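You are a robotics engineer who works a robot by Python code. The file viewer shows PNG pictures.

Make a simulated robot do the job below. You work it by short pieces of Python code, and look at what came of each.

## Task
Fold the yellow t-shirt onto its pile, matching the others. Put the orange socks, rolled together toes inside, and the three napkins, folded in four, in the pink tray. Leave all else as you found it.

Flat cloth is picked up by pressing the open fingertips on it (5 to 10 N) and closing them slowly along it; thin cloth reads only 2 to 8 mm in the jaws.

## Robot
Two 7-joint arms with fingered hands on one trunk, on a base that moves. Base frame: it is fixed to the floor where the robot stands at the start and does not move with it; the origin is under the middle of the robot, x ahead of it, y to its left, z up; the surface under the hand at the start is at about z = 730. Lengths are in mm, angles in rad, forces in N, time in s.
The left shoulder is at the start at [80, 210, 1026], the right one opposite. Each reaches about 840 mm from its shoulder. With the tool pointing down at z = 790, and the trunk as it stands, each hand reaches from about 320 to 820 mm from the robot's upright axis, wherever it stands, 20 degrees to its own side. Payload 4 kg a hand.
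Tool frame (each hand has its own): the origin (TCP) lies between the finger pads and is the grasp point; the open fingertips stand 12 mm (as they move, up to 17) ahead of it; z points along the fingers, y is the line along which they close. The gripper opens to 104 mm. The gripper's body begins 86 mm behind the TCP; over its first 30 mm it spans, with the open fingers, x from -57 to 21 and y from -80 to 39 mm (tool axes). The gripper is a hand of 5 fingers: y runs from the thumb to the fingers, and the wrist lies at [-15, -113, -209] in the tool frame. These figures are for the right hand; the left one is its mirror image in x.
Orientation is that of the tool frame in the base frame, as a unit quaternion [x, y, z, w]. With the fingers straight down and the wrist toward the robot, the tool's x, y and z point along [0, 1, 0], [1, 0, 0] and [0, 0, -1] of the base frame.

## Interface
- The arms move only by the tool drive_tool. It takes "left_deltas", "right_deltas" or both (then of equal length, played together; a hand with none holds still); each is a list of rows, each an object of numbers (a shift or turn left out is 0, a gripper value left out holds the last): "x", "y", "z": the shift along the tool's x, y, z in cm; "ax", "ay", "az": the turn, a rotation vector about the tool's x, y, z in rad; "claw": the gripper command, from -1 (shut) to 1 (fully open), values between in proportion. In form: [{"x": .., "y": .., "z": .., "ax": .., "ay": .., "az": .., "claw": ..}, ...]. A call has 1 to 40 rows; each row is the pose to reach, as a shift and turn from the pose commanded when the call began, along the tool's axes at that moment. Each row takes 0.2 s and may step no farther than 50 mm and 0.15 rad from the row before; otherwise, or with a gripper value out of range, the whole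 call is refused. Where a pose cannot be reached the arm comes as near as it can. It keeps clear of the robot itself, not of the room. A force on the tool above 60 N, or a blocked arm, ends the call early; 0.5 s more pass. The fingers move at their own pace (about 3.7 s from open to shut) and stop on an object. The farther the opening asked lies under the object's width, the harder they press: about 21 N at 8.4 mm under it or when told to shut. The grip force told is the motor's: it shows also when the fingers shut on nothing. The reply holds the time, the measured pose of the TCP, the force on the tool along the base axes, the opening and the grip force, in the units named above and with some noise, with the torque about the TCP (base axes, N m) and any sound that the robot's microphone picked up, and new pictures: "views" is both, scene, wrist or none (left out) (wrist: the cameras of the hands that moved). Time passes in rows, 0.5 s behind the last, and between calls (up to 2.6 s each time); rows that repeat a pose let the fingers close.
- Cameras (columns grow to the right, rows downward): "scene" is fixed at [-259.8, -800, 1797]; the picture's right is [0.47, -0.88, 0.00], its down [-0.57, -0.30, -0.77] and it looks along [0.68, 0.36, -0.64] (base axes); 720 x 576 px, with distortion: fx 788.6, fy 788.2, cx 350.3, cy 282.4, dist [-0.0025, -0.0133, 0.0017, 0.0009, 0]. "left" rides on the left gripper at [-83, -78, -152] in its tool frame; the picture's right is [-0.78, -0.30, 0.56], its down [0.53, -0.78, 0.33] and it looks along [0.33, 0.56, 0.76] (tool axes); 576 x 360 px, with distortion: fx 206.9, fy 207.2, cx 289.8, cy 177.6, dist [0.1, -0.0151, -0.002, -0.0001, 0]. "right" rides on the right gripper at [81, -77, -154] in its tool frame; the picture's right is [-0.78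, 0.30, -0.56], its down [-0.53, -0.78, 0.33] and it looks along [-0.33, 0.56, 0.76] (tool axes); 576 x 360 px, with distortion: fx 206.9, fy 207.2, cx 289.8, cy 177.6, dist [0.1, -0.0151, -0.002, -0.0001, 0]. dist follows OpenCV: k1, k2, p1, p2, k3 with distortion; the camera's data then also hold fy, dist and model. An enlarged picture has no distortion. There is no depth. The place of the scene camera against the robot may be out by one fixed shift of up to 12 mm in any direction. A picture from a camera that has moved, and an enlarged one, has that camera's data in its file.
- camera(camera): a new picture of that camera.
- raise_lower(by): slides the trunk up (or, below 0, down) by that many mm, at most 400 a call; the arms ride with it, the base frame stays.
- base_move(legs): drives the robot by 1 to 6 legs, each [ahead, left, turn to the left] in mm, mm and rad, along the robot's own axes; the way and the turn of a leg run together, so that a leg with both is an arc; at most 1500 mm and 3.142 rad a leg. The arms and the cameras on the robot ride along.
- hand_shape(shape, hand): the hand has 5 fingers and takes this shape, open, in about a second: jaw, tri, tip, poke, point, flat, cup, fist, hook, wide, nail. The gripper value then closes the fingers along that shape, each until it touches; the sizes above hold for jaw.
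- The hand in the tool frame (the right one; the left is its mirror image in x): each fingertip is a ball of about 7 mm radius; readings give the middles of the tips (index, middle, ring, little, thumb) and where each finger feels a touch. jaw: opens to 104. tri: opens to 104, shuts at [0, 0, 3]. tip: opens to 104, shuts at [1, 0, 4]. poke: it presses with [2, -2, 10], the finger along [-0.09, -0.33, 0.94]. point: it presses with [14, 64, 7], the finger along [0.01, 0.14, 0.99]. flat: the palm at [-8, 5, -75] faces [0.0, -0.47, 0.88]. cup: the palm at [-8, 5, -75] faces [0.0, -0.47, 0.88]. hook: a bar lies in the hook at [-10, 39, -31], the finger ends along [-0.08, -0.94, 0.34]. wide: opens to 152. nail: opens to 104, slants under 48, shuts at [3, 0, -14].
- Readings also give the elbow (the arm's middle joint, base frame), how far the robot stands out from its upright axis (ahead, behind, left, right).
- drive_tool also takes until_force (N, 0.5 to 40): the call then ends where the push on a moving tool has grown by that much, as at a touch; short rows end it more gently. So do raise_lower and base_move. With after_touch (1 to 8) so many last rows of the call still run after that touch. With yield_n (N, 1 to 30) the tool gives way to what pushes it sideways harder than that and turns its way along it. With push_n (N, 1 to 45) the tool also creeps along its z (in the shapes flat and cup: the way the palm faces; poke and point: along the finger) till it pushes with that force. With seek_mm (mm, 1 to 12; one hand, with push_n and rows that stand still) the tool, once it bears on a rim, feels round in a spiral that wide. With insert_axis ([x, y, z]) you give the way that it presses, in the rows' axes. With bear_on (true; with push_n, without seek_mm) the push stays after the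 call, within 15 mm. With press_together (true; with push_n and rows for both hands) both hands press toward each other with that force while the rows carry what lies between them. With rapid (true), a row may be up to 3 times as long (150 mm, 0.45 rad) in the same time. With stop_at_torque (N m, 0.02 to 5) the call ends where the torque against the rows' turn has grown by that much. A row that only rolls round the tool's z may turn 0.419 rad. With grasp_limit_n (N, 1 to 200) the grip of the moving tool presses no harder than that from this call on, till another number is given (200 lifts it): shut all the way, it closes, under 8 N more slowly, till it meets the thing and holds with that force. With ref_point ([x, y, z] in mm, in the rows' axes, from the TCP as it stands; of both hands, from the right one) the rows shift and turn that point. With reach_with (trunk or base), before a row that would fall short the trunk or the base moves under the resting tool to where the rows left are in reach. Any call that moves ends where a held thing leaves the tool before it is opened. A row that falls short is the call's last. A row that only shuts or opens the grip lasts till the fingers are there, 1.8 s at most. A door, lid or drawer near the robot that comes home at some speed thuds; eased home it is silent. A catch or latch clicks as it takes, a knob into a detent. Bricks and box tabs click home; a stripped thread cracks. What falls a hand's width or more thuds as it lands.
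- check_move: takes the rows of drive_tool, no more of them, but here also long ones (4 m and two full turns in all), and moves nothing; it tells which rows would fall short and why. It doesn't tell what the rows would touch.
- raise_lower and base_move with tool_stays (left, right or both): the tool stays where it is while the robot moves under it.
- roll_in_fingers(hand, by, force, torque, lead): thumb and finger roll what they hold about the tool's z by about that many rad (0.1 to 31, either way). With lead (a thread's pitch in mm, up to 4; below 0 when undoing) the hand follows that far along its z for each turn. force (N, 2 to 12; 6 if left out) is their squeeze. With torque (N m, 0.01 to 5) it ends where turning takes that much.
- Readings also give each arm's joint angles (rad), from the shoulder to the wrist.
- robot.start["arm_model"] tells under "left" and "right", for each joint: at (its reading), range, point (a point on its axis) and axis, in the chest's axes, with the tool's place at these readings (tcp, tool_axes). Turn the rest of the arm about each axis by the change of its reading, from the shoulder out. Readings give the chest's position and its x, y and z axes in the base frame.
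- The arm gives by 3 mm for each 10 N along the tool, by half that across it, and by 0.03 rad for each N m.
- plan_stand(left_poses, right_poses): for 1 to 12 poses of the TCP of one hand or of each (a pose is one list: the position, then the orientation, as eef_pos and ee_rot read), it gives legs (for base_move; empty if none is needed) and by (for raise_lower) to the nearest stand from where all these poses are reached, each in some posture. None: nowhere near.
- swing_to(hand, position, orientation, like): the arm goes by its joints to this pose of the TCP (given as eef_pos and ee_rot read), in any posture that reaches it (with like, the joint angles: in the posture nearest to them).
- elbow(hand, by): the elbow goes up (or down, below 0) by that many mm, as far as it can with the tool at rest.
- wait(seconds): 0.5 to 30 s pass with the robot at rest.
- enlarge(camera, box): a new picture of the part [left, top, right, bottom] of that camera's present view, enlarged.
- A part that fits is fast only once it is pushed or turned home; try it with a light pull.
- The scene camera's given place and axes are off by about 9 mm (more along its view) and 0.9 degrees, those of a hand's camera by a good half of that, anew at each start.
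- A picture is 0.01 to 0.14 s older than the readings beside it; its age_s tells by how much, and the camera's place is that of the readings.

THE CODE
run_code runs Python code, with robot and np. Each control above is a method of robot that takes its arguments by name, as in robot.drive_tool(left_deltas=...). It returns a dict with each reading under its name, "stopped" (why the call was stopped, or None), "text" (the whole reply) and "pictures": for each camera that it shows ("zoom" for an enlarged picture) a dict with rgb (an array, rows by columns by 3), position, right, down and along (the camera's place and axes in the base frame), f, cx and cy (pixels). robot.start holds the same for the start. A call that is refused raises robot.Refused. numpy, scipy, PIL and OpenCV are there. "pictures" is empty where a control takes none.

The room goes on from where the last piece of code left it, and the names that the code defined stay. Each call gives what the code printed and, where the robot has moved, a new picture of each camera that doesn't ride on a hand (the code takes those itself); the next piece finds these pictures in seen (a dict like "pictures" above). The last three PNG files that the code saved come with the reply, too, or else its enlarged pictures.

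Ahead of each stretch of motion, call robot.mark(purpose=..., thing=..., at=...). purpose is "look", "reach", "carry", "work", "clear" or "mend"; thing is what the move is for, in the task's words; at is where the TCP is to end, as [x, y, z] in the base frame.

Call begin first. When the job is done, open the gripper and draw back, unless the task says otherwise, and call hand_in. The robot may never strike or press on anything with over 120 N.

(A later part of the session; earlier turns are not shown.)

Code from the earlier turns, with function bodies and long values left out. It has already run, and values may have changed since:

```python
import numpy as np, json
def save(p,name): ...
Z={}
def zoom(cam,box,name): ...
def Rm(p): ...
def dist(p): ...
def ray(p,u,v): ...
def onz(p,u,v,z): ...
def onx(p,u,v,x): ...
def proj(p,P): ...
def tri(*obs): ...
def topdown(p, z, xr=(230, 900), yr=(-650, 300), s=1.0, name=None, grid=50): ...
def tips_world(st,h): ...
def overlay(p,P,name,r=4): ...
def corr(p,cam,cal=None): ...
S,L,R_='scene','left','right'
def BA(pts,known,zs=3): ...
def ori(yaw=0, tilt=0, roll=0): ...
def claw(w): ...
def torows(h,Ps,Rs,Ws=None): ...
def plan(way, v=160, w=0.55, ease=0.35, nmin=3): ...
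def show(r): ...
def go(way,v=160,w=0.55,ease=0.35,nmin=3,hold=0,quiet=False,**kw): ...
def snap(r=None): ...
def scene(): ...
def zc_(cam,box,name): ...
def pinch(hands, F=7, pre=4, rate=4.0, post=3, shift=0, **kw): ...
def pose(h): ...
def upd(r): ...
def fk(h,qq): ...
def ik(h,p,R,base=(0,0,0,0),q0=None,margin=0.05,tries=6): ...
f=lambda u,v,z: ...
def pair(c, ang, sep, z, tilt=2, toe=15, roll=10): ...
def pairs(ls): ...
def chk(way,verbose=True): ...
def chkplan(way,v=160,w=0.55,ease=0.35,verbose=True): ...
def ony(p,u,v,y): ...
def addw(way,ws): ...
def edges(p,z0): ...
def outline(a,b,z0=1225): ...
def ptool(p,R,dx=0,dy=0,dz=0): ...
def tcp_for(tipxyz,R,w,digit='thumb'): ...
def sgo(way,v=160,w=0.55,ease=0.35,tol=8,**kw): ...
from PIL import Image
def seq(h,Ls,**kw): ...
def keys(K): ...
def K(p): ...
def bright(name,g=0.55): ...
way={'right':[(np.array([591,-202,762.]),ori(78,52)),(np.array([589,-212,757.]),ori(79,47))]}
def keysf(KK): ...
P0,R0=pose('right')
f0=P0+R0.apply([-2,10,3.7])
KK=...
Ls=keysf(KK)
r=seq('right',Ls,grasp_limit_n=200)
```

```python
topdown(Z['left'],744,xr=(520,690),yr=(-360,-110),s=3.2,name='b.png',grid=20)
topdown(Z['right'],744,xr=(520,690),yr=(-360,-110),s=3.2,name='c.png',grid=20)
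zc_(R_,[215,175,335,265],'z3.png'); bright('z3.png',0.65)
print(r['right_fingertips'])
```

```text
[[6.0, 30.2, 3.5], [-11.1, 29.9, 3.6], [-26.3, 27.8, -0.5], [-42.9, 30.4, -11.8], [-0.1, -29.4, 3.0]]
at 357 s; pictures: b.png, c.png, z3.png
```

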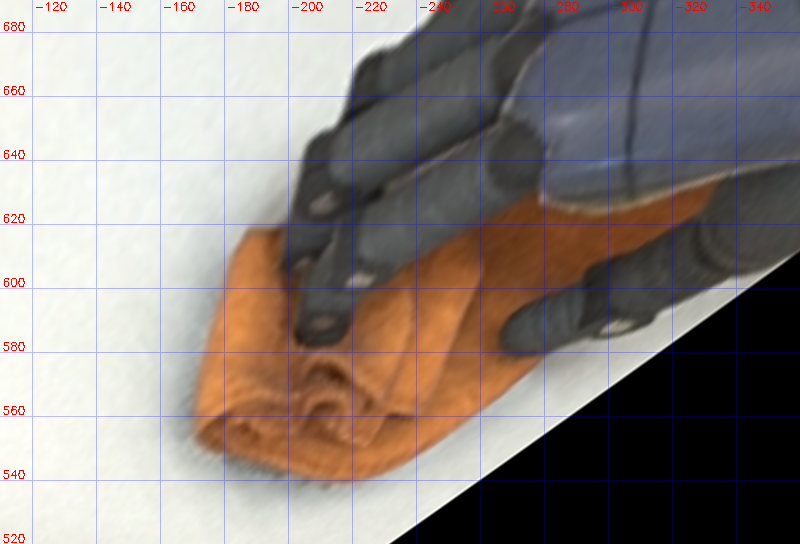

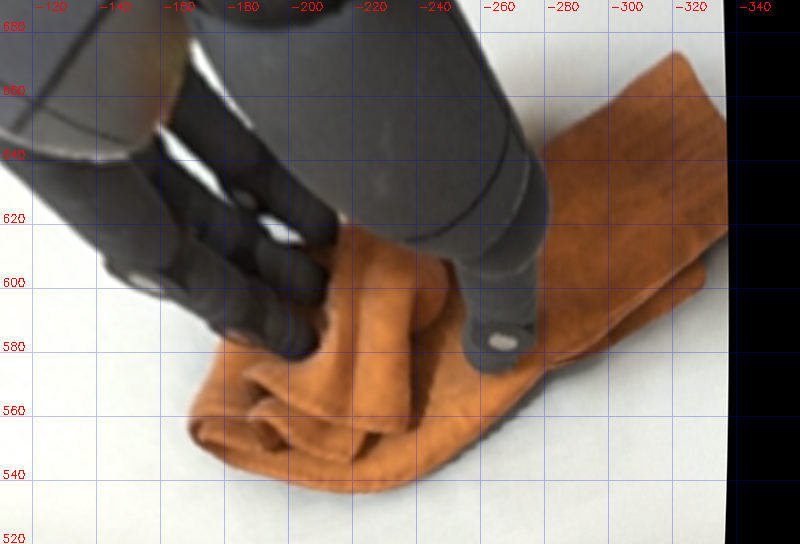

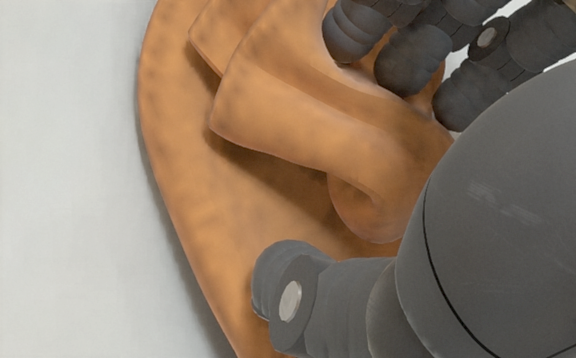

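```python
P0,R0=pose('right'); th0=P0+R0.apply([0,-28.5,2.5]); print(th0)
KK=[(0,th0,79,-5,42),(2,th0+[1,4,24],79,-5,48),(3,[584,-222,780],78,-7,58),(1,[584,-222,780],78,-7,58)]
Ls=keys(KK)
robot.mark(purpose='reach',thing='orange socks',at=[float(v) for v in Ls[-1][0]])
r=seq('right',Ls)
snap()
zc_(R_,[170,170,378,300],'z3.png'); bright('z3.png',0.75)
zc_(S,[230,325,340,413],'z1.png'); bright('z1.png',0.8)
topdown(Z['left'],744,xr=(520,690),yr=(-360,-110),s=3.2,name='b.png',grid=20)
```

```text
[ 578.59 -263.69  752.97]
t=358.3 stopped=None
 left p=[520.4, 60.0, 950.4] F=[0.5, -1.1, -2.2] w=53.5 f=0.0 elbow=[372.0, -174.0, 1051.0]
 right p=[591.8, -186.3, 778.5] F=[-1.1, 0.9, 2.4] w=57.0 f=0.0 elbow=[393.0, -490.0, 925.0]
at 358 s; pictures: scene, z3.png, z1.png, b.png
```

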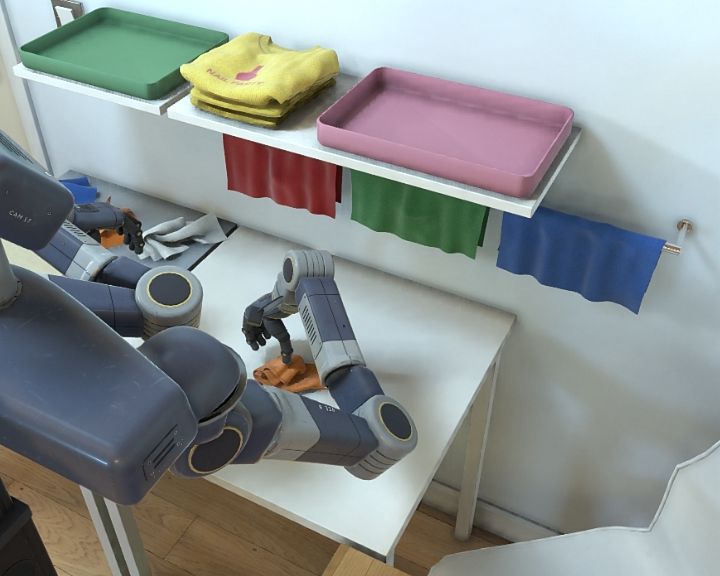

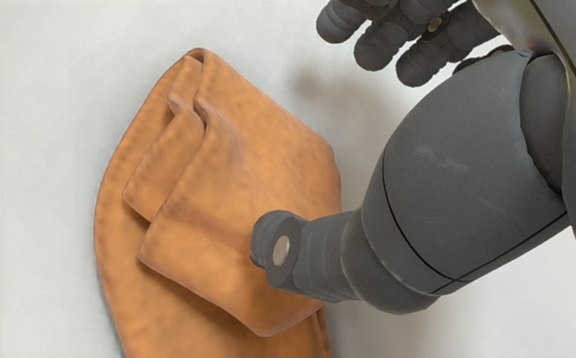

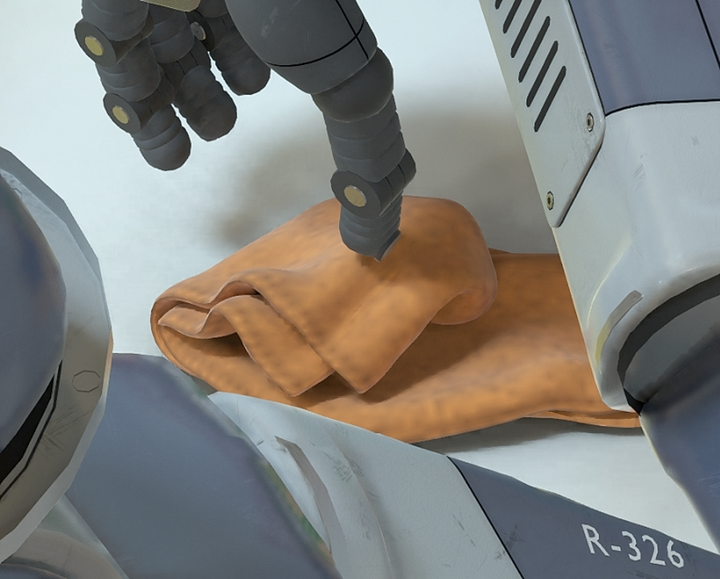

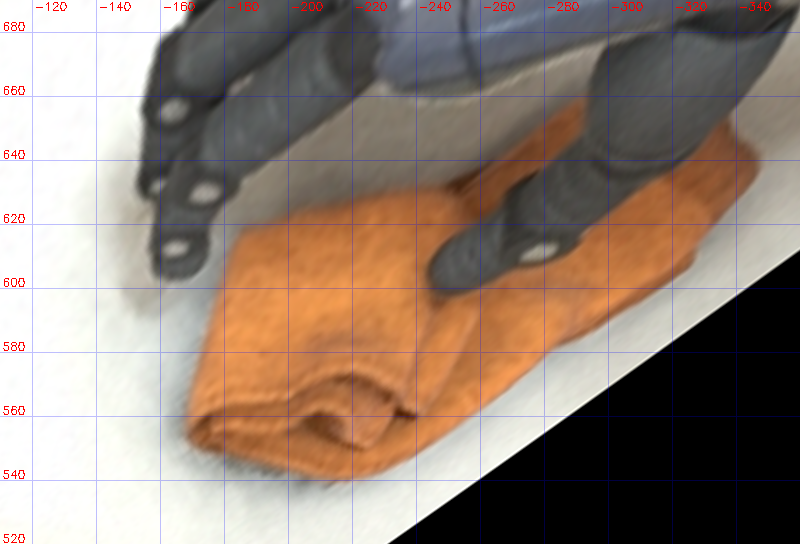

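```python
P0,R0=pose('right'); th0=P0+R0.apply([0,-36.5,2.5]); print(th0)
Tp=np.array([584,-229,746.5])
KK=[(0,th0,78,-7,58),(4,[584,-229,768],78,-2,38),(3,Tp,78,0,35),(1,Tp,78,0,35),(6,Tp,78,0,8),(2,Tp+[0.3,1.5,0.5],78,0,0),(2,Tp+[0.3,1.5,0.5],78,0,0)]
Ls=keys(KK)
for p_,R1,w_ in Ls[::2]: print(p_,round(w_,1),p_+R1.apply([-2,w_/2+7.5,3.7]))
robot.mark(purpose='work',thing='orange socks',at=[float(v) for v in Ls[-1][0]])
r=seq('right',Ls,grasp_limit_n=6)
print(r['right_fingertips'])
snap()
zc_(R_,[190,160,366,270],'z3.png'); bright('z3.png',0.75)
zc_(S,[230,325,340,413],'z1.png'); bright('z1.png',0.8)
zc_(L,[410,50,550,137],'z2.png')
```

```text
[ 584.37 -222.06  780.58]
[ 591.37 -190.46  776.52] 53.0 [ 600.28 -158.15  769.43]
[ 590.14 -198.81  772.  ] 43.0 [ 598.07 -171.11  766.66]
[ 589.42 -203.52  762.73] 37.0 [ 596.76 -178.59  758.42]
[ 589.2  -204.55  749.  ] 35.0 [ 596.35 -180.51  745.3 ]
[ 588.73 -206.75  749.  ] 30.5 [ 595.42 -184.91  745.3 ]
[ 587.79 -211.15  749.  ] 21.5 [ 593.55 -193.71  745.3 ]
[ 586.86 -215.55  749.  ] 12.5 [ 591.67 -202.52  745.3 ]
[ 586.13 -218.96  749.25] 4.0 [ 590.06 -210.08  745.55]
[ 585.86 -220.16  749.5 ] 0.0 [ 589.37 -213.24  745.8 ]
t=362.4 stopped=None
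 left p=[520.2, 59.8, 950.5] F=[0.7, -0.4, -2.1] w=53.5 f=0.0 elbow=[372.0, -174.0, 1051.0]
 right p=[585.9, -221.0, 749.7] F=[-1.3, 0.3, 1.9] w=17.8 f=5.8 elbow=[340.0, -511.0, 892.0]
[[5.9, 14.9, 3.2], [-10.9, 15.9, 3.4], [-27.1, 10.7, 0.2], [-43.3, 12.4, -11.6], [-0.1, -10.1, 0.5]]
at 362 s; pictures: scene, z3.png, z1.png, z2.png
```

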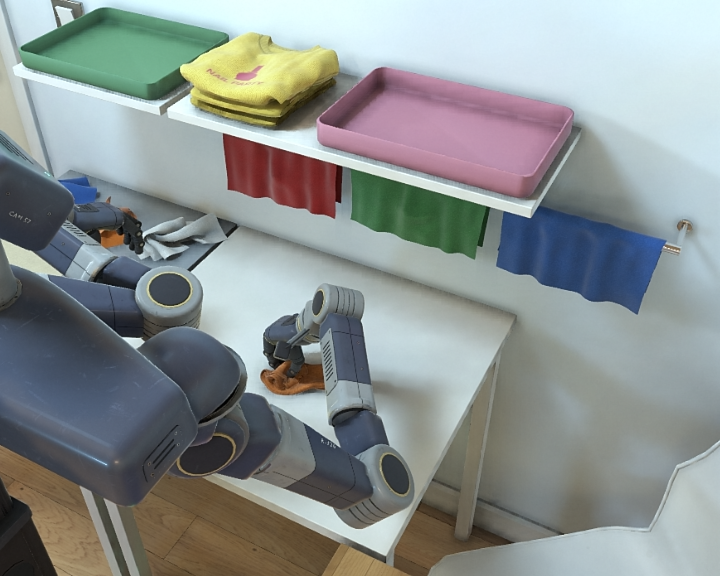

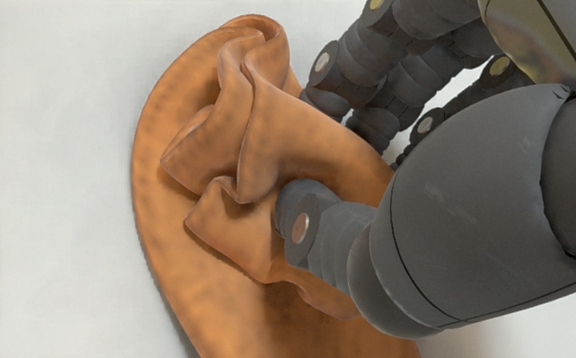

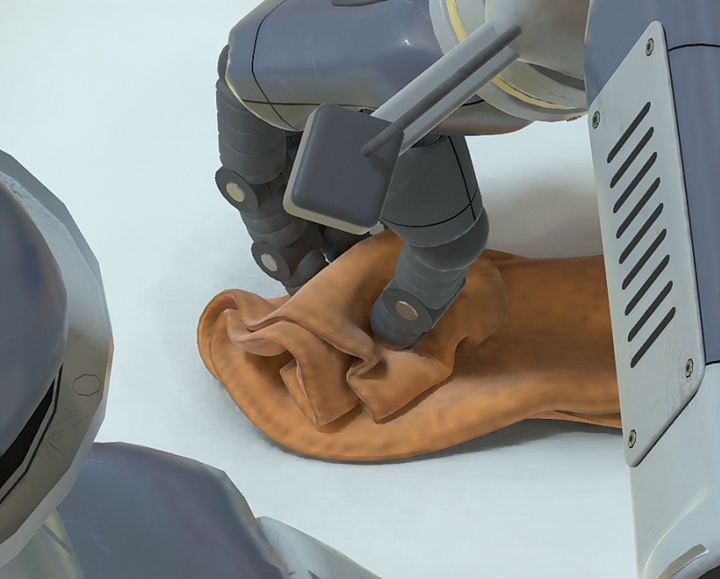

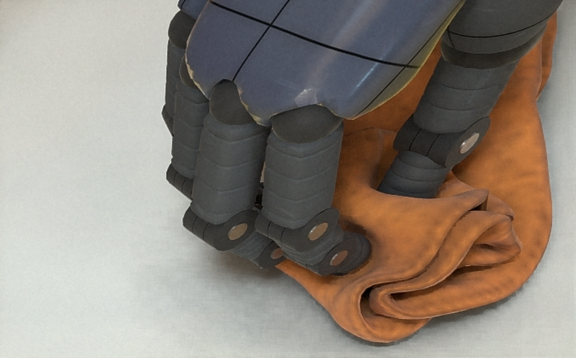

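```python
for tilt,yaw,p_ in ((52,90,[585,-205,780]),(52,98,[589,-228,766]),(48,103,[594,-250,760]),(48,113,[610,-285,765])):
    print(ik('right',np.array(p_,float),ori(yaw,tilt),base=(109,-150,0,80),q0=np.array(r['right_joint angles']),tries=1))
robot.mark(purpose='work',thing='orange socks',at=[586,-208,781])
way={'right':[(np.array([586,-218,768.]),ori(80,14)),(np.array([586,-212,782.]),ori(85,36)),(np.array([586,-208,781.]),ori(89,52))]}
r=sgo(way,v=60,w=0.5)
print(r['right_fingertips'],r['right_joint angles'])
snap()
zc_(R_,[190,160,366,270],'z3.png'); bright('z3.png',0.7)
zc_(S,[230,325,340,413],'z1.png'); bright('z1.png',0.8)
zc_(L,[410,50,550,137],'z2.png')
```

```text
(np.float64(0.0), array([ 0.63,  0.57, -0.81,  0.99,  1.97, -1.53, -1.72]), array([ 301., -458.,  845.]))
(np.float64(0.0), array([ 0.5 ,  0.71, -0.74,  0.71,  1.99, -1.73, -1.85]), array([ 342., -459.,  868.]))
(np.float64(0.0), array([ 0.46,  0.82, -0.76,  0.55,  1.95, -1.82, -1.91]), array([ 370., -463.,  890.]))
(np.float64(13.4), array([ 0.35,  1.1 , -1.7 ,  0.18,  2.81, -1.96, -2.17]), array([ 433., -470.,  972.]))
t=365.1 stopped=None
 left p=[520.3, 59.7, 950.5] F=[0.6, -0.6, -2.4] w=53.5 f=0.0 elbow=[372.0, -174.0, 1051.0]
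 right p=[586.4, -208.4, 780.9] F=[-1.3, -0.9, -0.6] w=16.7 f=6.1 elbow=[298.0, -472.0, 848.0]
[[5.6, 14.3, 3.0], [-10.6, 13.5, 4.1], [-27.1, 10.7, 0.2], [-43.1, 12.1, -12.2], [-0.1, -10.1, 0.5]] [0.691, 0.578, -0.918, 1.03, 2.021, -1.485, -1.716]
at 365 s; pictures: scene, z3.png, z1.png, z2.png
```

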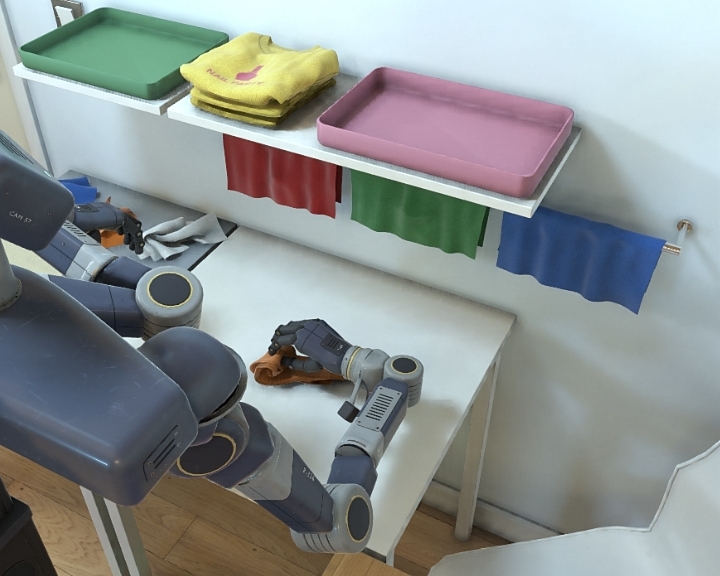

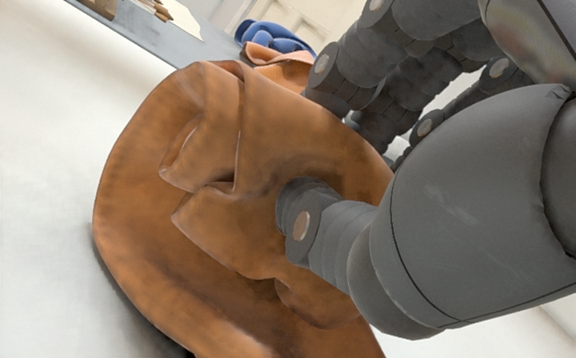

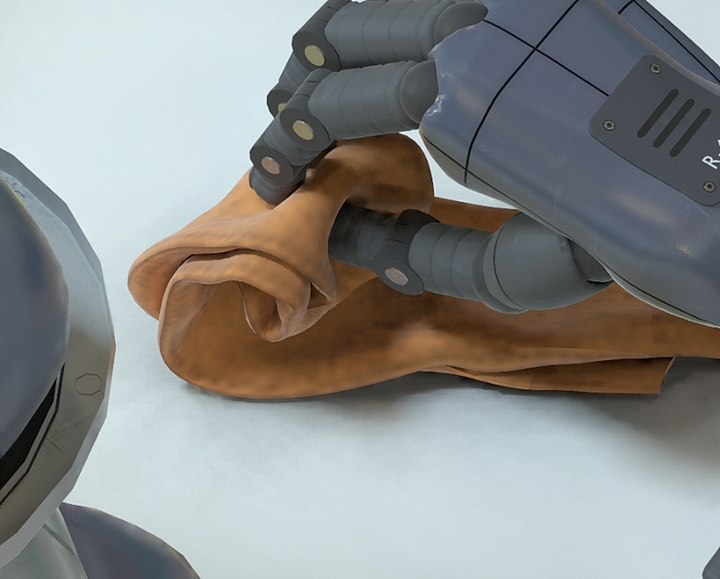

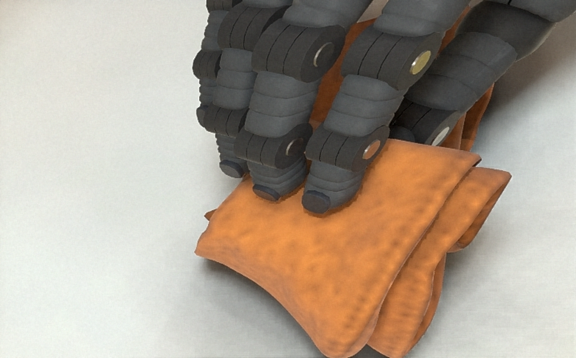

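```python
topdown(Z['left'],736,xr=(520,690),yr=(-360,-110),s=3.2,name='b.png',grid=20)
topdown(Z['z1.png'],736,xr=(520,690),yr=(-360,-110),s=3.2,name='c.png',grid=20)
a,b,c=Z['z1.png'],Z['z2.png'],Z['z3.png']
P0,R0=pose('right')
for n,o in dict(innerCorner=((a,268,338),(c,160,172)),outerCorner=((a,300,330),(c,172,218)),heel=((a,200,388),(c,95,235)),outerheel=((a,130,275),(b,345,355))).items():
    X,e=tri(*o); print(n,X,e,R0.inv().apply(X-P0))
```

```text
innerCorner [ 548.7 -211.3  762.4] [1.8, 1.8] [ 37.55 -16.86   8.79]
outerCorner [ 558.5 -214.   755.4] [3.5, 3.5] [ 27.68 -23.91  11.06]
heel [ 549.6 -186.3  729.6] [1.4, 1.4] [ 36.87 -27.27  48.7 ]
outerheel [ 551.4 -164.5  762.2] [1.8, 1.8] [35.57 11.85 45.79]
at 365 s; pictures: b.png, c.png
```

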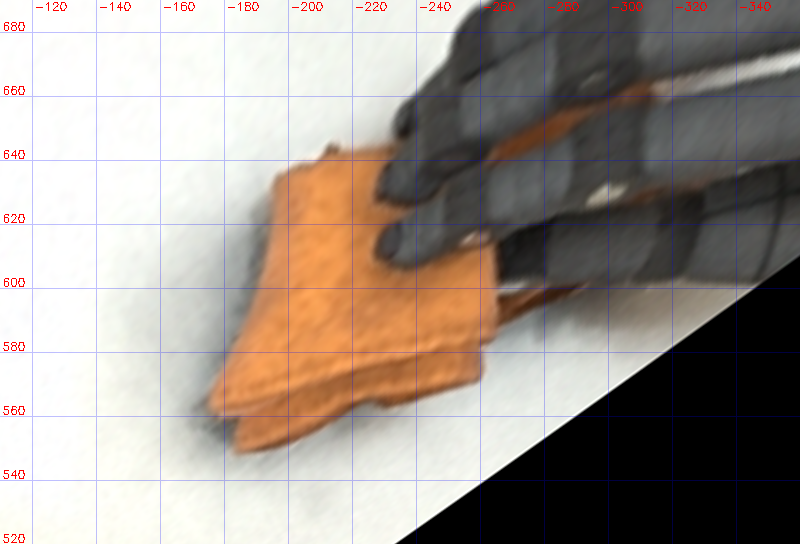

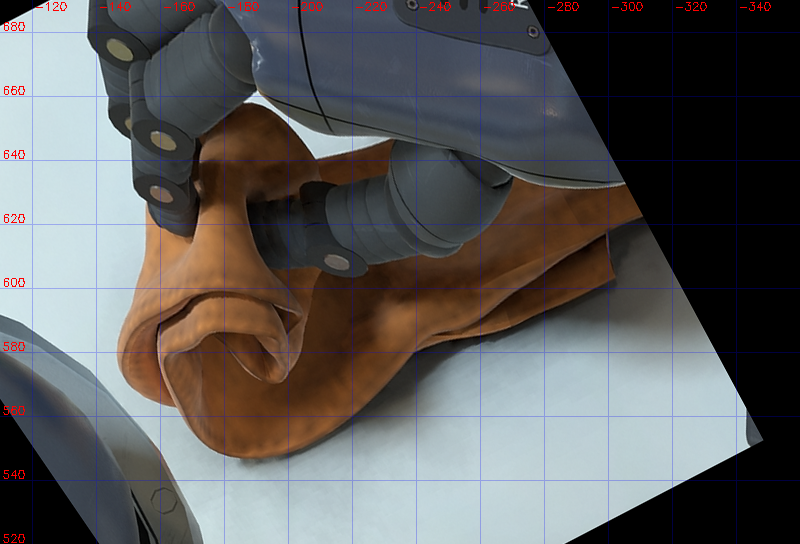

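```python
robot.mark(purpose='work',thing='orange socks',at=[590,-214,762])
way={'right':[(np.array([583,-192,773.]),ori(91,52)),(np.array([581,-184,767.]),ori(94,52)),(np.array([585,-200,765.]),ori(99,51)),(np.array([589,-214,762.]),ori(102,48))]}
r=sgo(way,v=45,w=0.4)
print(r['right_fingertips'],r['right_joint angles'])
snap()
zc_(R_,[190,160,366,270],'z3.png'); bright('z3.png',0.7)
zc_(S,[230,325,340,413],'z1.png'); bright('z1.png',0.8)
topdown(Z['left'],744,xr=(520,690),yr=(-360,-110),s=3.2,name='b.png',grid=20)
```

```text
t=367.6 stopped=None
 left p=[520.3, 59.7, 950.5] F=[0.6, -0.3, -2.3] w=53.5 f=0.1 elbow=[372.0, -174.0, 1052.0]
 right p=[588.8, -213.4, 761.8] F=[-2.8, 0.8, 1.6] w=16.9 f=6.0 elbow=[356.0, -471.0, 880.0]
[[5.6, 14.3, 3.0], [-10.6, 13.5, 4.1], [-27.1, 10.7, 0.2], [-43.1, 12.1, -12.2], [0.0, -9.3, 1.0]] [0.497, 0.763, -0.911, 0.73, 2.053, -1.67, -1.852]
at 368 s; pictures: scene, z3.png, z1.png, b.png
```

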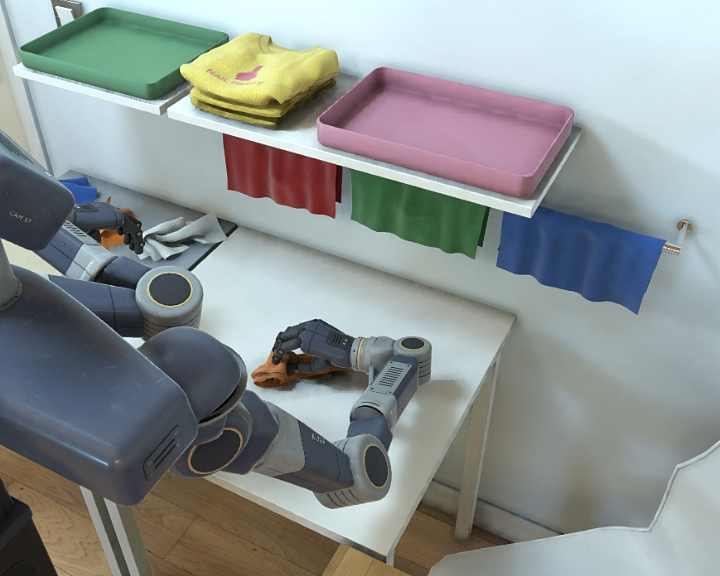

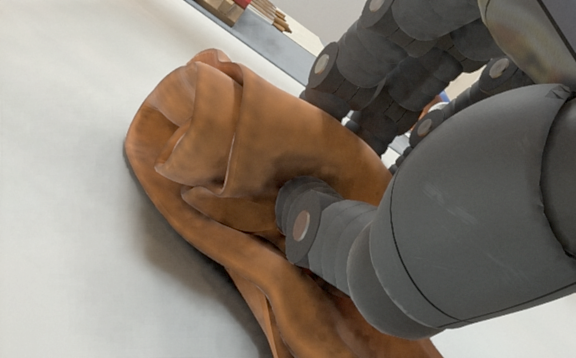

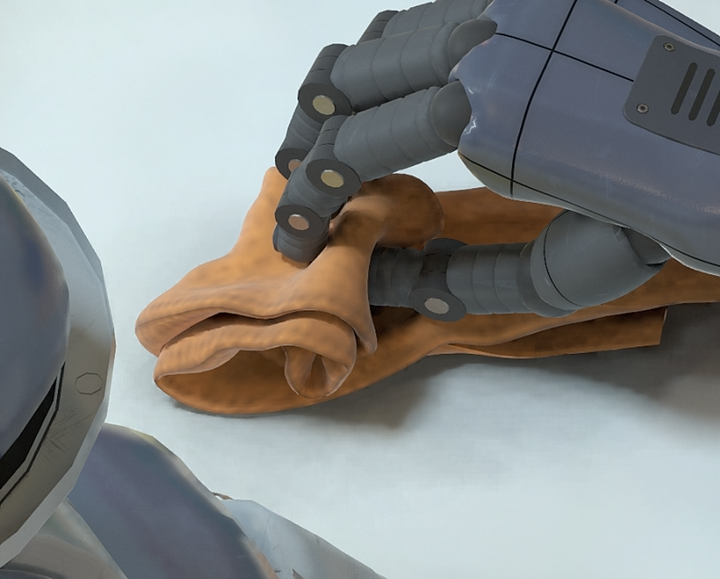

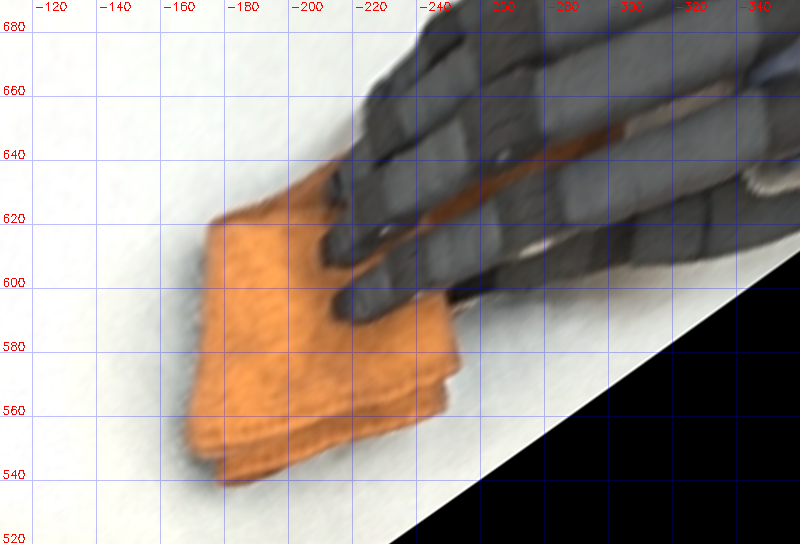

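```python
zc_(S,[240,315,390,435],'z1.png'); bright('z1.png',0.8)
topdown(Z['z1.png'],734,xr=(520,720),yr=(-360,-110),s=3.0,name='c.png',grid=20)
topdown(Z['right'],734,xr=(520,720),yr=(-360,-110),s=3.0,name='b.png',grid=20)
```

```text
at 368 s; pictures: z1.png, c.png, b.png
```

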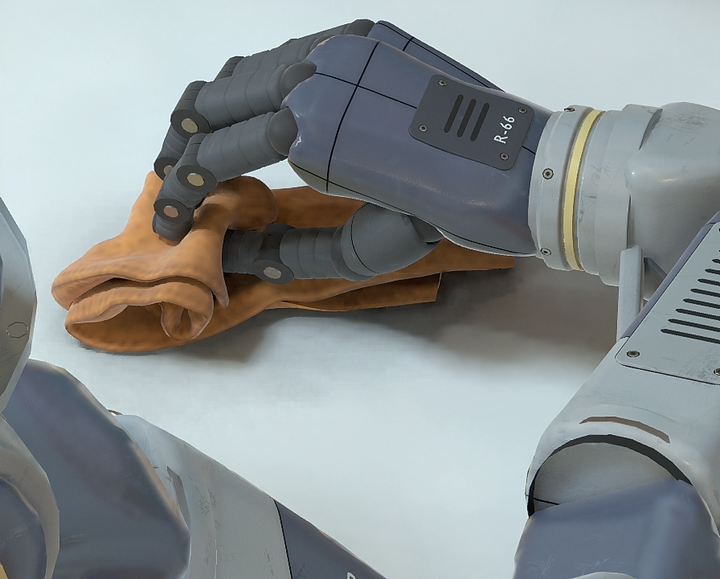

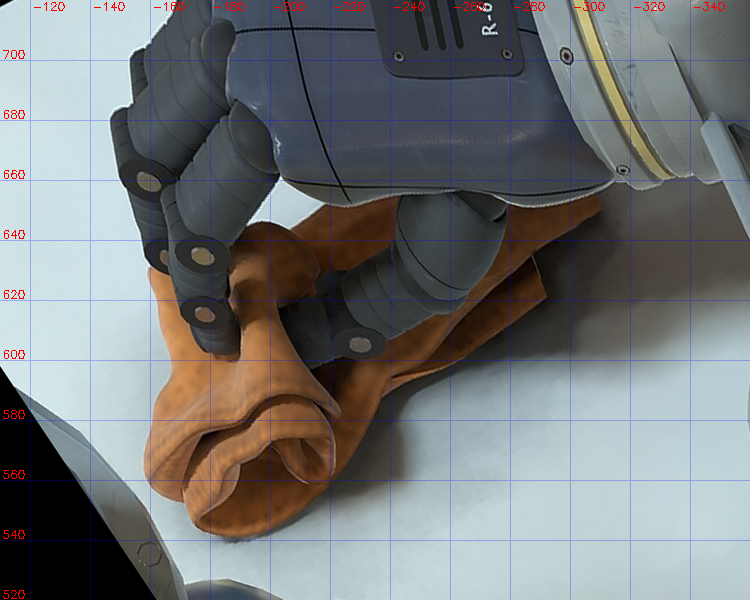

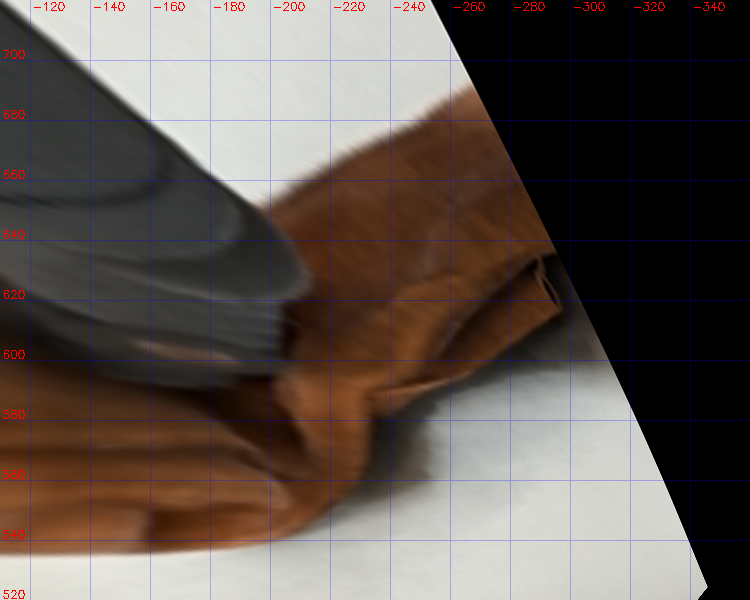

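```python
P0,R0=pose('right'); f0=P0+R0.apply([-2,15,3.7]); print(f0)
KK=[(0,f0,102,48,15),(3,[589,-204,769],103,32,26),(3,[590,-207,763],104,12,36),(2,[590,-208,758],105,-3,42),(2,[589,-205,780],106,-12,46),(2,[583,-186,784],107,-24,48),(1,[583,-186,784],107,-24,48)]
Ls=keysf(KK)
for p_,R1,w_ in Ls: print(p_,round(w_,1),p_+R1.apply([0,-w_/2-7.5,2.5]))
robot.mark(purpose='work',thing='orange socks',at=[float(v) for v in Ls[-1][0]])
r=seq('right',Ls,grasp_limit_n=200)
snap()
zc_(R_,[170,150,378,280],'z3.png'); bright('z3.png',0.75)
zc_(S,[235,320,355,416],'z1.png'); bright('z1.png',0.8)
topdown(Z['left'],748,xr=(520,720),yr=(-360,-110),s=3.0,name='b.png',grid=20)
```

```text
[ 588.07 -200.49  770.48]
[ 589.6  -216.63  761.3 ] 18.7 [ 591.88 -227.06  748.05]
[ 590.48 -219.94  761.12] 22.3 [ 593.41 -232.94  747.81]
[ 591.4  -223.3   761.27] 26.0 [ 595.02 -238.95  748.29]
[ 592.37 -226.5   760.86] 29.3 [ 596.75 -244.95  749.12]
[ 593.34 -229.56  760.88] 32.7 [ 598.48 -250.73  750.88]
[ 594.28 -232.43  761.32] 36.0 [ 600.19 -256.13  753.57]
[ 594.88 -234.34  762.07] 39.0 [ 601.57 -260.21  757.46]
[ 595.38 -235.82  763.19] 42.0 [ 602.78 -263.44  762.18]
[ 595.26 -234.75  776.52] 44.0 [ 603.16 -263.25  777.89]
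[ 595.09 -233.49  789.96] 46.0 [ 603.46 -262.67  793.86]
[ 592.13 -223.24  795.1 ] 47.0 [ 600.72 -252.25  802.3 ]
[ 589.06 -212.66  800.19] 48.0 [ 597.77 -241.16  810.72]
[ 589.06 -212.66  800.19] 48.0 [ 597.77 -241.16  810.72]
t=370.6 stopped=None
 left p=[520.3, 59.7, 950.5] F=[1.2, -1.1, -1.5] w=53.5 f=0.1 elbow=[372.0, -174.0, 1052.0]
 right p=[589.2, -212.3, 801.0] F=[-0.3, 1.0, -1.0] w=47.3 f=0.1 elbow=[445.0, -475.0, 996.0]
at 371 s; pictures: scene, z3.png, z1.png, b.png
```

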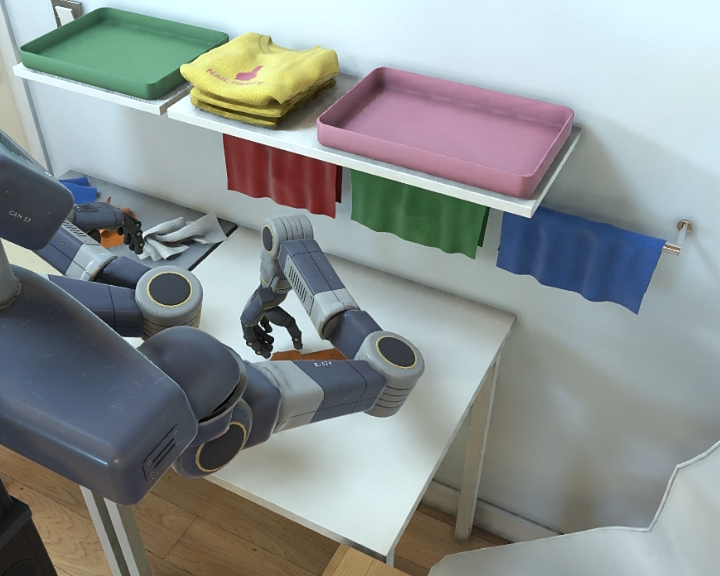

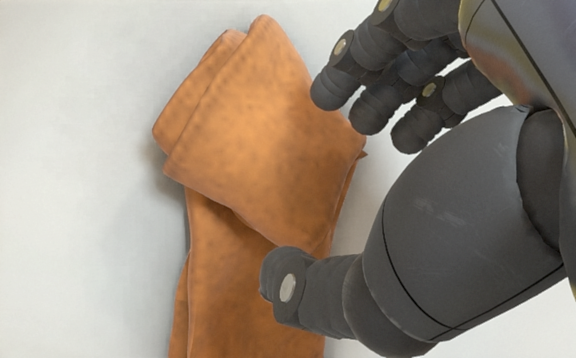

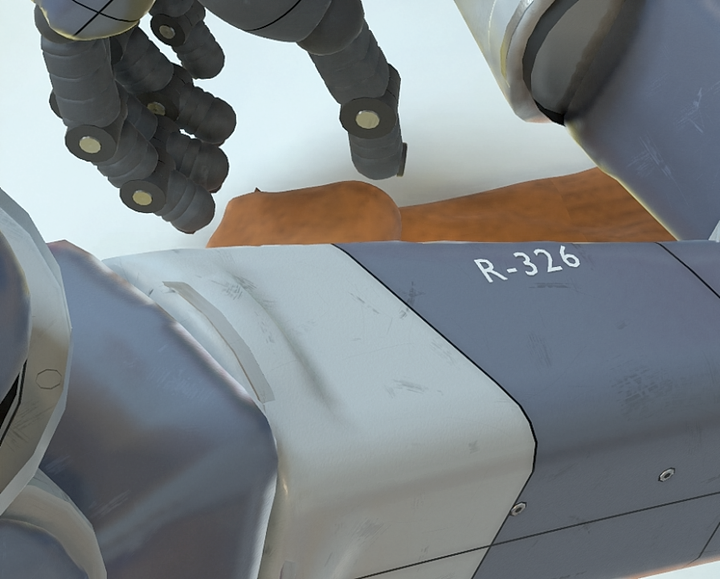

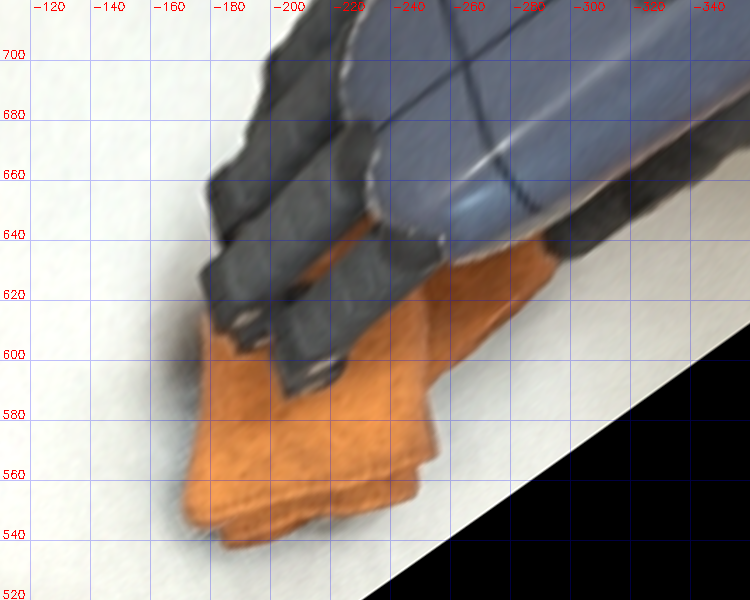

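```python
topdown(Z['right'],740,xr=(520,720),yr=(-360,-110),s=3.0,name='c.png',grid=20)
zc_(L,[420,50,560,137],'z2.png')
zc_(R_,[170,130,426,340],'z4.png')
```

```text
at 371 s; pictures: c.png, z2.png, z4.png
```

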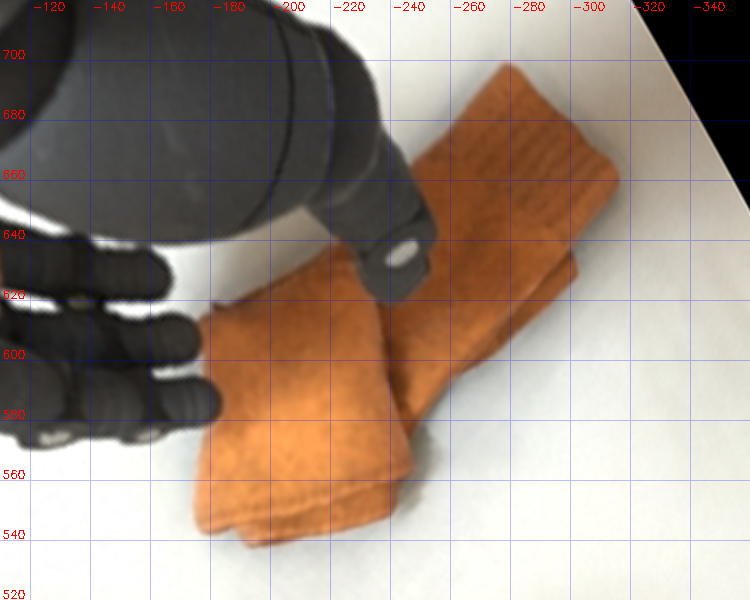

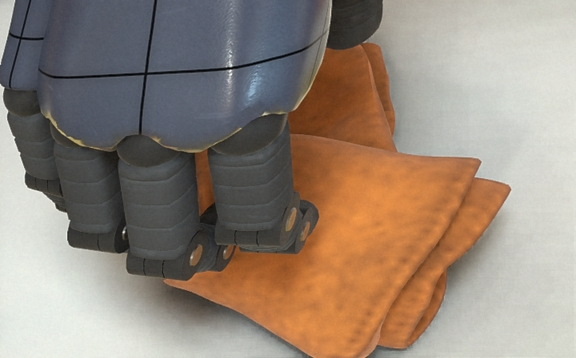

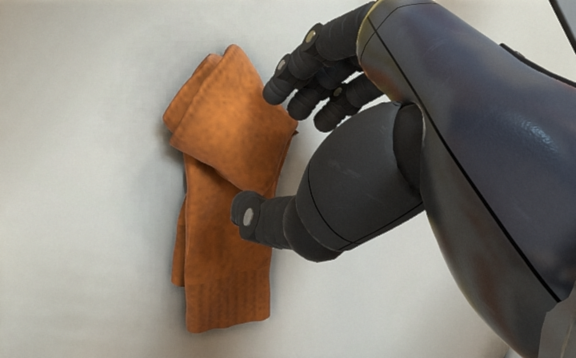

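```python
P0,R0=pose('right'); th0=P0+R0.apply([0,-31.5,2.5]); print(th0)
Tp=np.array([586,-228,749.5])
KK=[(0,th0,107,-24,48),(6,[586,-228,782],75,-6,37),(3,Tp,74,-3.5,35),(1,Tp,74,-3.5,35),(6,Tp,74,-4,8),(2,Tp+[0.3,1.5,0.5],74,-4,0),(2,Tp+[0.3,1.5,0.5],74,-4,0)]
Ls=keys(KK)
for p_,R1,w_ in Ls[::2]: print(p_,round(w_,1),p_+R1.apply([-2,w_/2+7.5,3.7]))
robot.mark(purpose='work',thing='orange socks',at=[float(v) for v in Ls[-1][0]])
r=seq('right',Ls,grasp_limit_n=8)
print(r['right_fingertips'])
snap()
zc_(R_,[190,160,366,270],'z3.png'); bright('z3.png',0.75)
zc_(S,[235,320,355,416],'z1.png'); bright('z1.png',0.8)
zc_(L,[410,50,550,137],'z2.png')
```

```text
[ 597.95 -240.84  811.36]
[ 590.   -209.86  797.84] 46.2 [ 586.46 -182.79  783.43]
[ 591.48 -206.01  791.65] 42.5 [ 593.01 -179.16  780.64]
[ 592.52 -203.55  785.15] 38.8 [ 598.86 -178.25  777.29]
[ 592.82 -203.13  771.35] 36.3 [ 601.42 -179.33  765.35]
[ 592.92 -203.87  750.47] 35.0 [ 601.66 -180.65  745.25]
[ 592.3  -206.02  750.57] 30.5 [ 600.42 -184.97  745.46]
[ 591.06 -210.34  750.8 ] 21.5 [ 597.94 -193.62  745.92]
[ 589.83 -214.65  751.05] 12.5 [ 595.46 -202.26  746.42]
[ 588.81 -217.97  751.58] 4.0 [ 593.27 -209.66  747.23]
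[ 588.41 -219.14  751.97] 0.0 [ 592.32 -212.75  747.76]
t=374.9 stopped=None
 left p=[520.2, 59.9, 950.5] F=[1.8, -1.4, -1.3] w=53.5 f=0.0 elbow=[372.0, -174.0, 1052.0]
 right p=[588.2, -218.9, 751.8] F=[0.5, 1.4, 2.9] w=15.6 f=8.2 elbow=[361.0, -522.0, 918.0]
[[5.8, 13.0, 3.2], [-10.1, 14.3, 3.0], [-26.3, 9.7, 0.1], [-43.3, 12.2, -11.9], [1.0, -10.3, 1.2]]
at 376 s; pictures: scene, z3.png, z1.png, z2.png
```

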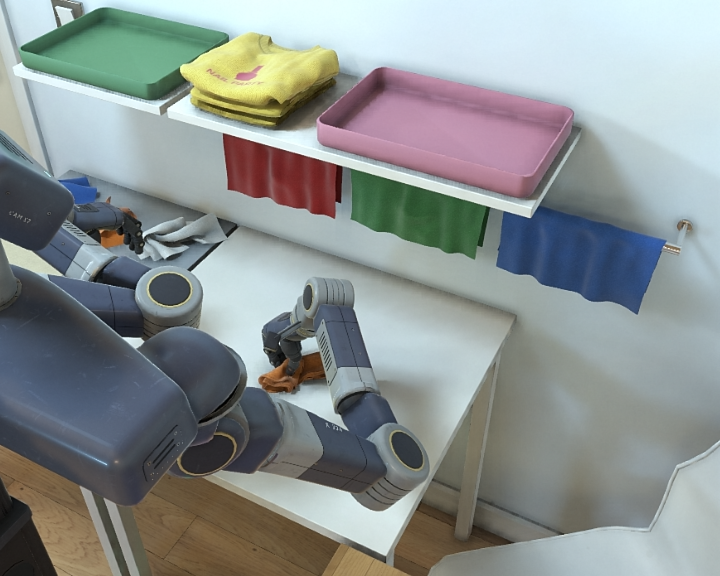

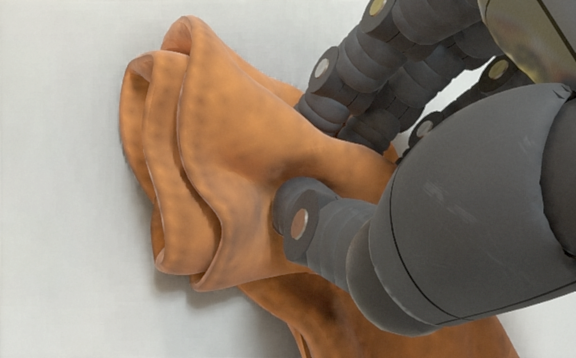

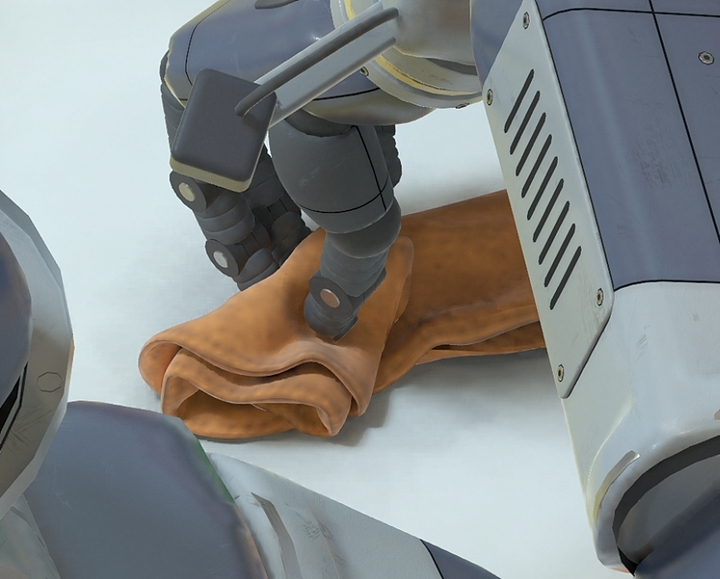

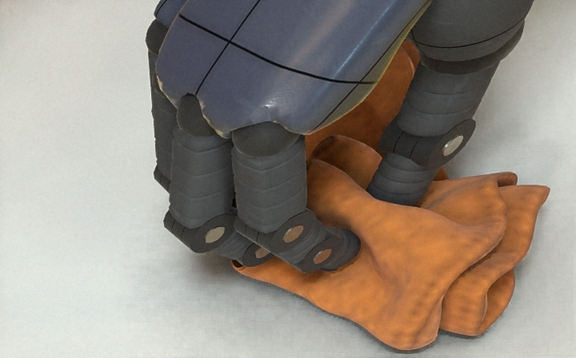

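```python
robot.mark(purpose='work',thing='orange socks',at=[592,-206,785])
way={'right':[(np.array([589,-216,770.]),ori(77,12)),(np.array([591,-210,785.]),ori(83,35)),(np.array([592,-206,785.]),ori(88,52))]}
r=sgo(way,v=60,w=0.5)
print(r['right_fingertips'],r['right_joint angles'])
snap()
zc_(R_,[170,150,378,280],'z3.png'); bright('z3.png',0.7)
zc_(S,[235,315,365,419],'z1.png'); bright('z1.png',0.8)
zc_(L,[400,40,560,140],'z2.png')
```

```text
t=378.5 stopped=None
 left p=[520.3, 59.6, 950.5] F=[1.4, -1.0, -1.2] w=53.5 f=0.0 elbow=[373.0, -174.0, 1051.0]
 right p=[591.7, -206.0, 784.6] F=[-0.4, 0.2, 0.9] w=14.7 f=7.4 elbow=[299.0, -484.0, 853.0]
[[5.8, 13.0, 3.2], [-10.8, 14.2, 2.6], [-26.3, 9.7, 0.1], [-43.3, 12.2, -11.9], [0.4, -8.9, 1.7]] [0.733, 0.609, -1.021, 1.047, 2.093, -1.421, -1.724]
at 379 s; pictures: scene, z3.png, z1.png, z2.png
```

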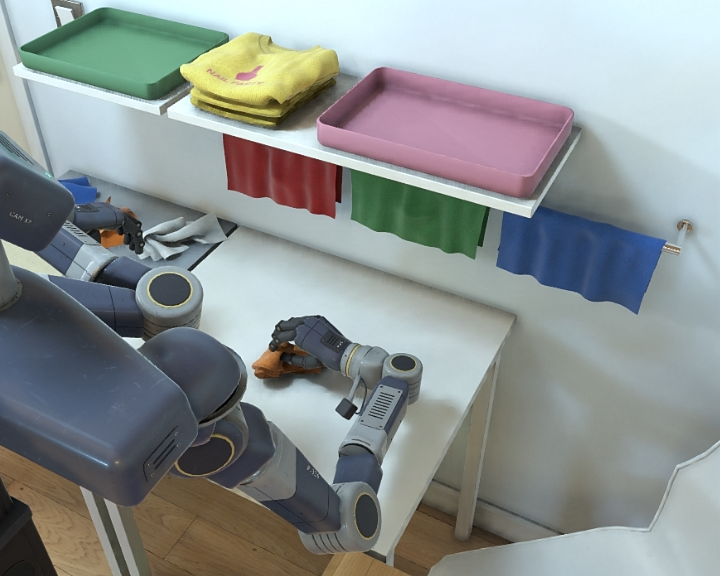

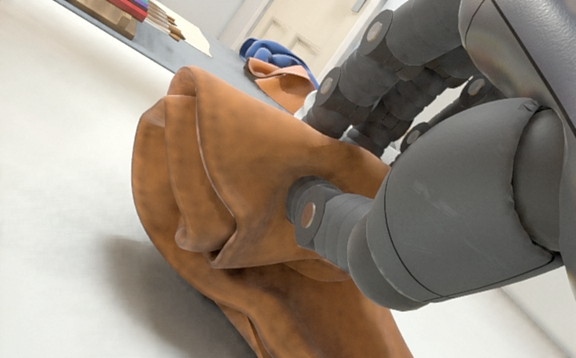

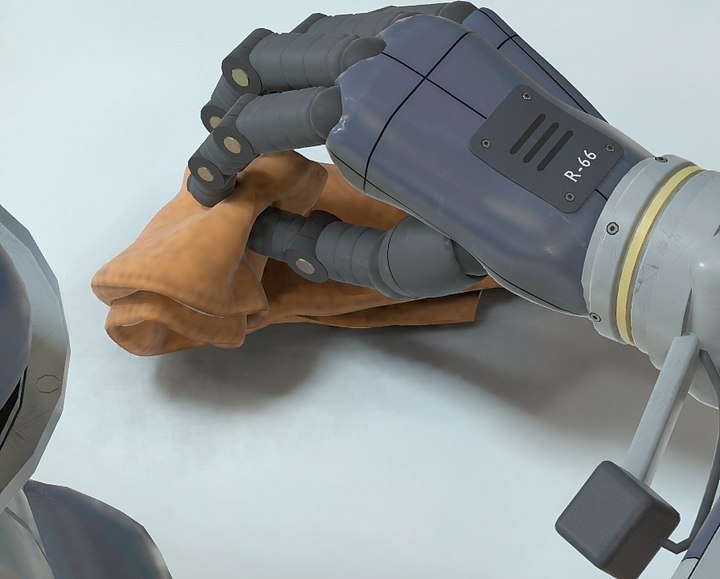

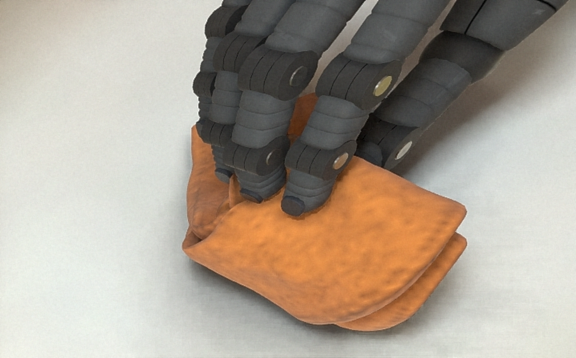

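```python
topdown(Z['z1.png'],734,xr=(520,720),yr=(-360,-110),s=3.0,name='c.png',grid=20)
topdown(Z['right'],734,xr=(520,720),yr=(-360,-110),s=3.0,name='b.png',grid=20)
a,b,c=Z['z1.png'],Z['z2.png'],Z['z3.png']
P0,R0=pose('right')
for n,o in dict(innerCorner=((a,238,347),(c,178,243)),outerCorner=((a,248,333),(c,213,266)),outerapex=((a,250,312),(b,465,210),(c,232,222)),outerrear=((a,93,285),(c,185,68),(b,330,322)),heel=((a,128,352),(c,135,170))).items():
    X,e=tri(*o); print(n,X,e,R0.inv().apply(X-P0))
zc_(L,[430,70,500,114],'z4.png')
```

```text
innerCorner [ 561.1 -216.9  750.1] [2.5, 2.5] [ 30.2  -34.61  11.64]
outerCorner [ 574.  -213.4  745.5] [0.5, 0.5] [ 17.45 -35.8   17.63]
outerapex [ 561.3 -225.6  766.6] [5.2, 5.9, 4.2] [ 29.65 -26.92  -5.35]
outerrear [ 546.7 -167.   778.9] [8.3, 7.2, 7.2] [46.47 18.42 32.85]
heel [ 544.  -186.8  751.3] [0.7, 0.7] [ 48.44 -15.57  34.11]
at 379 s; pictures: c.png, b.png, z4.png
```

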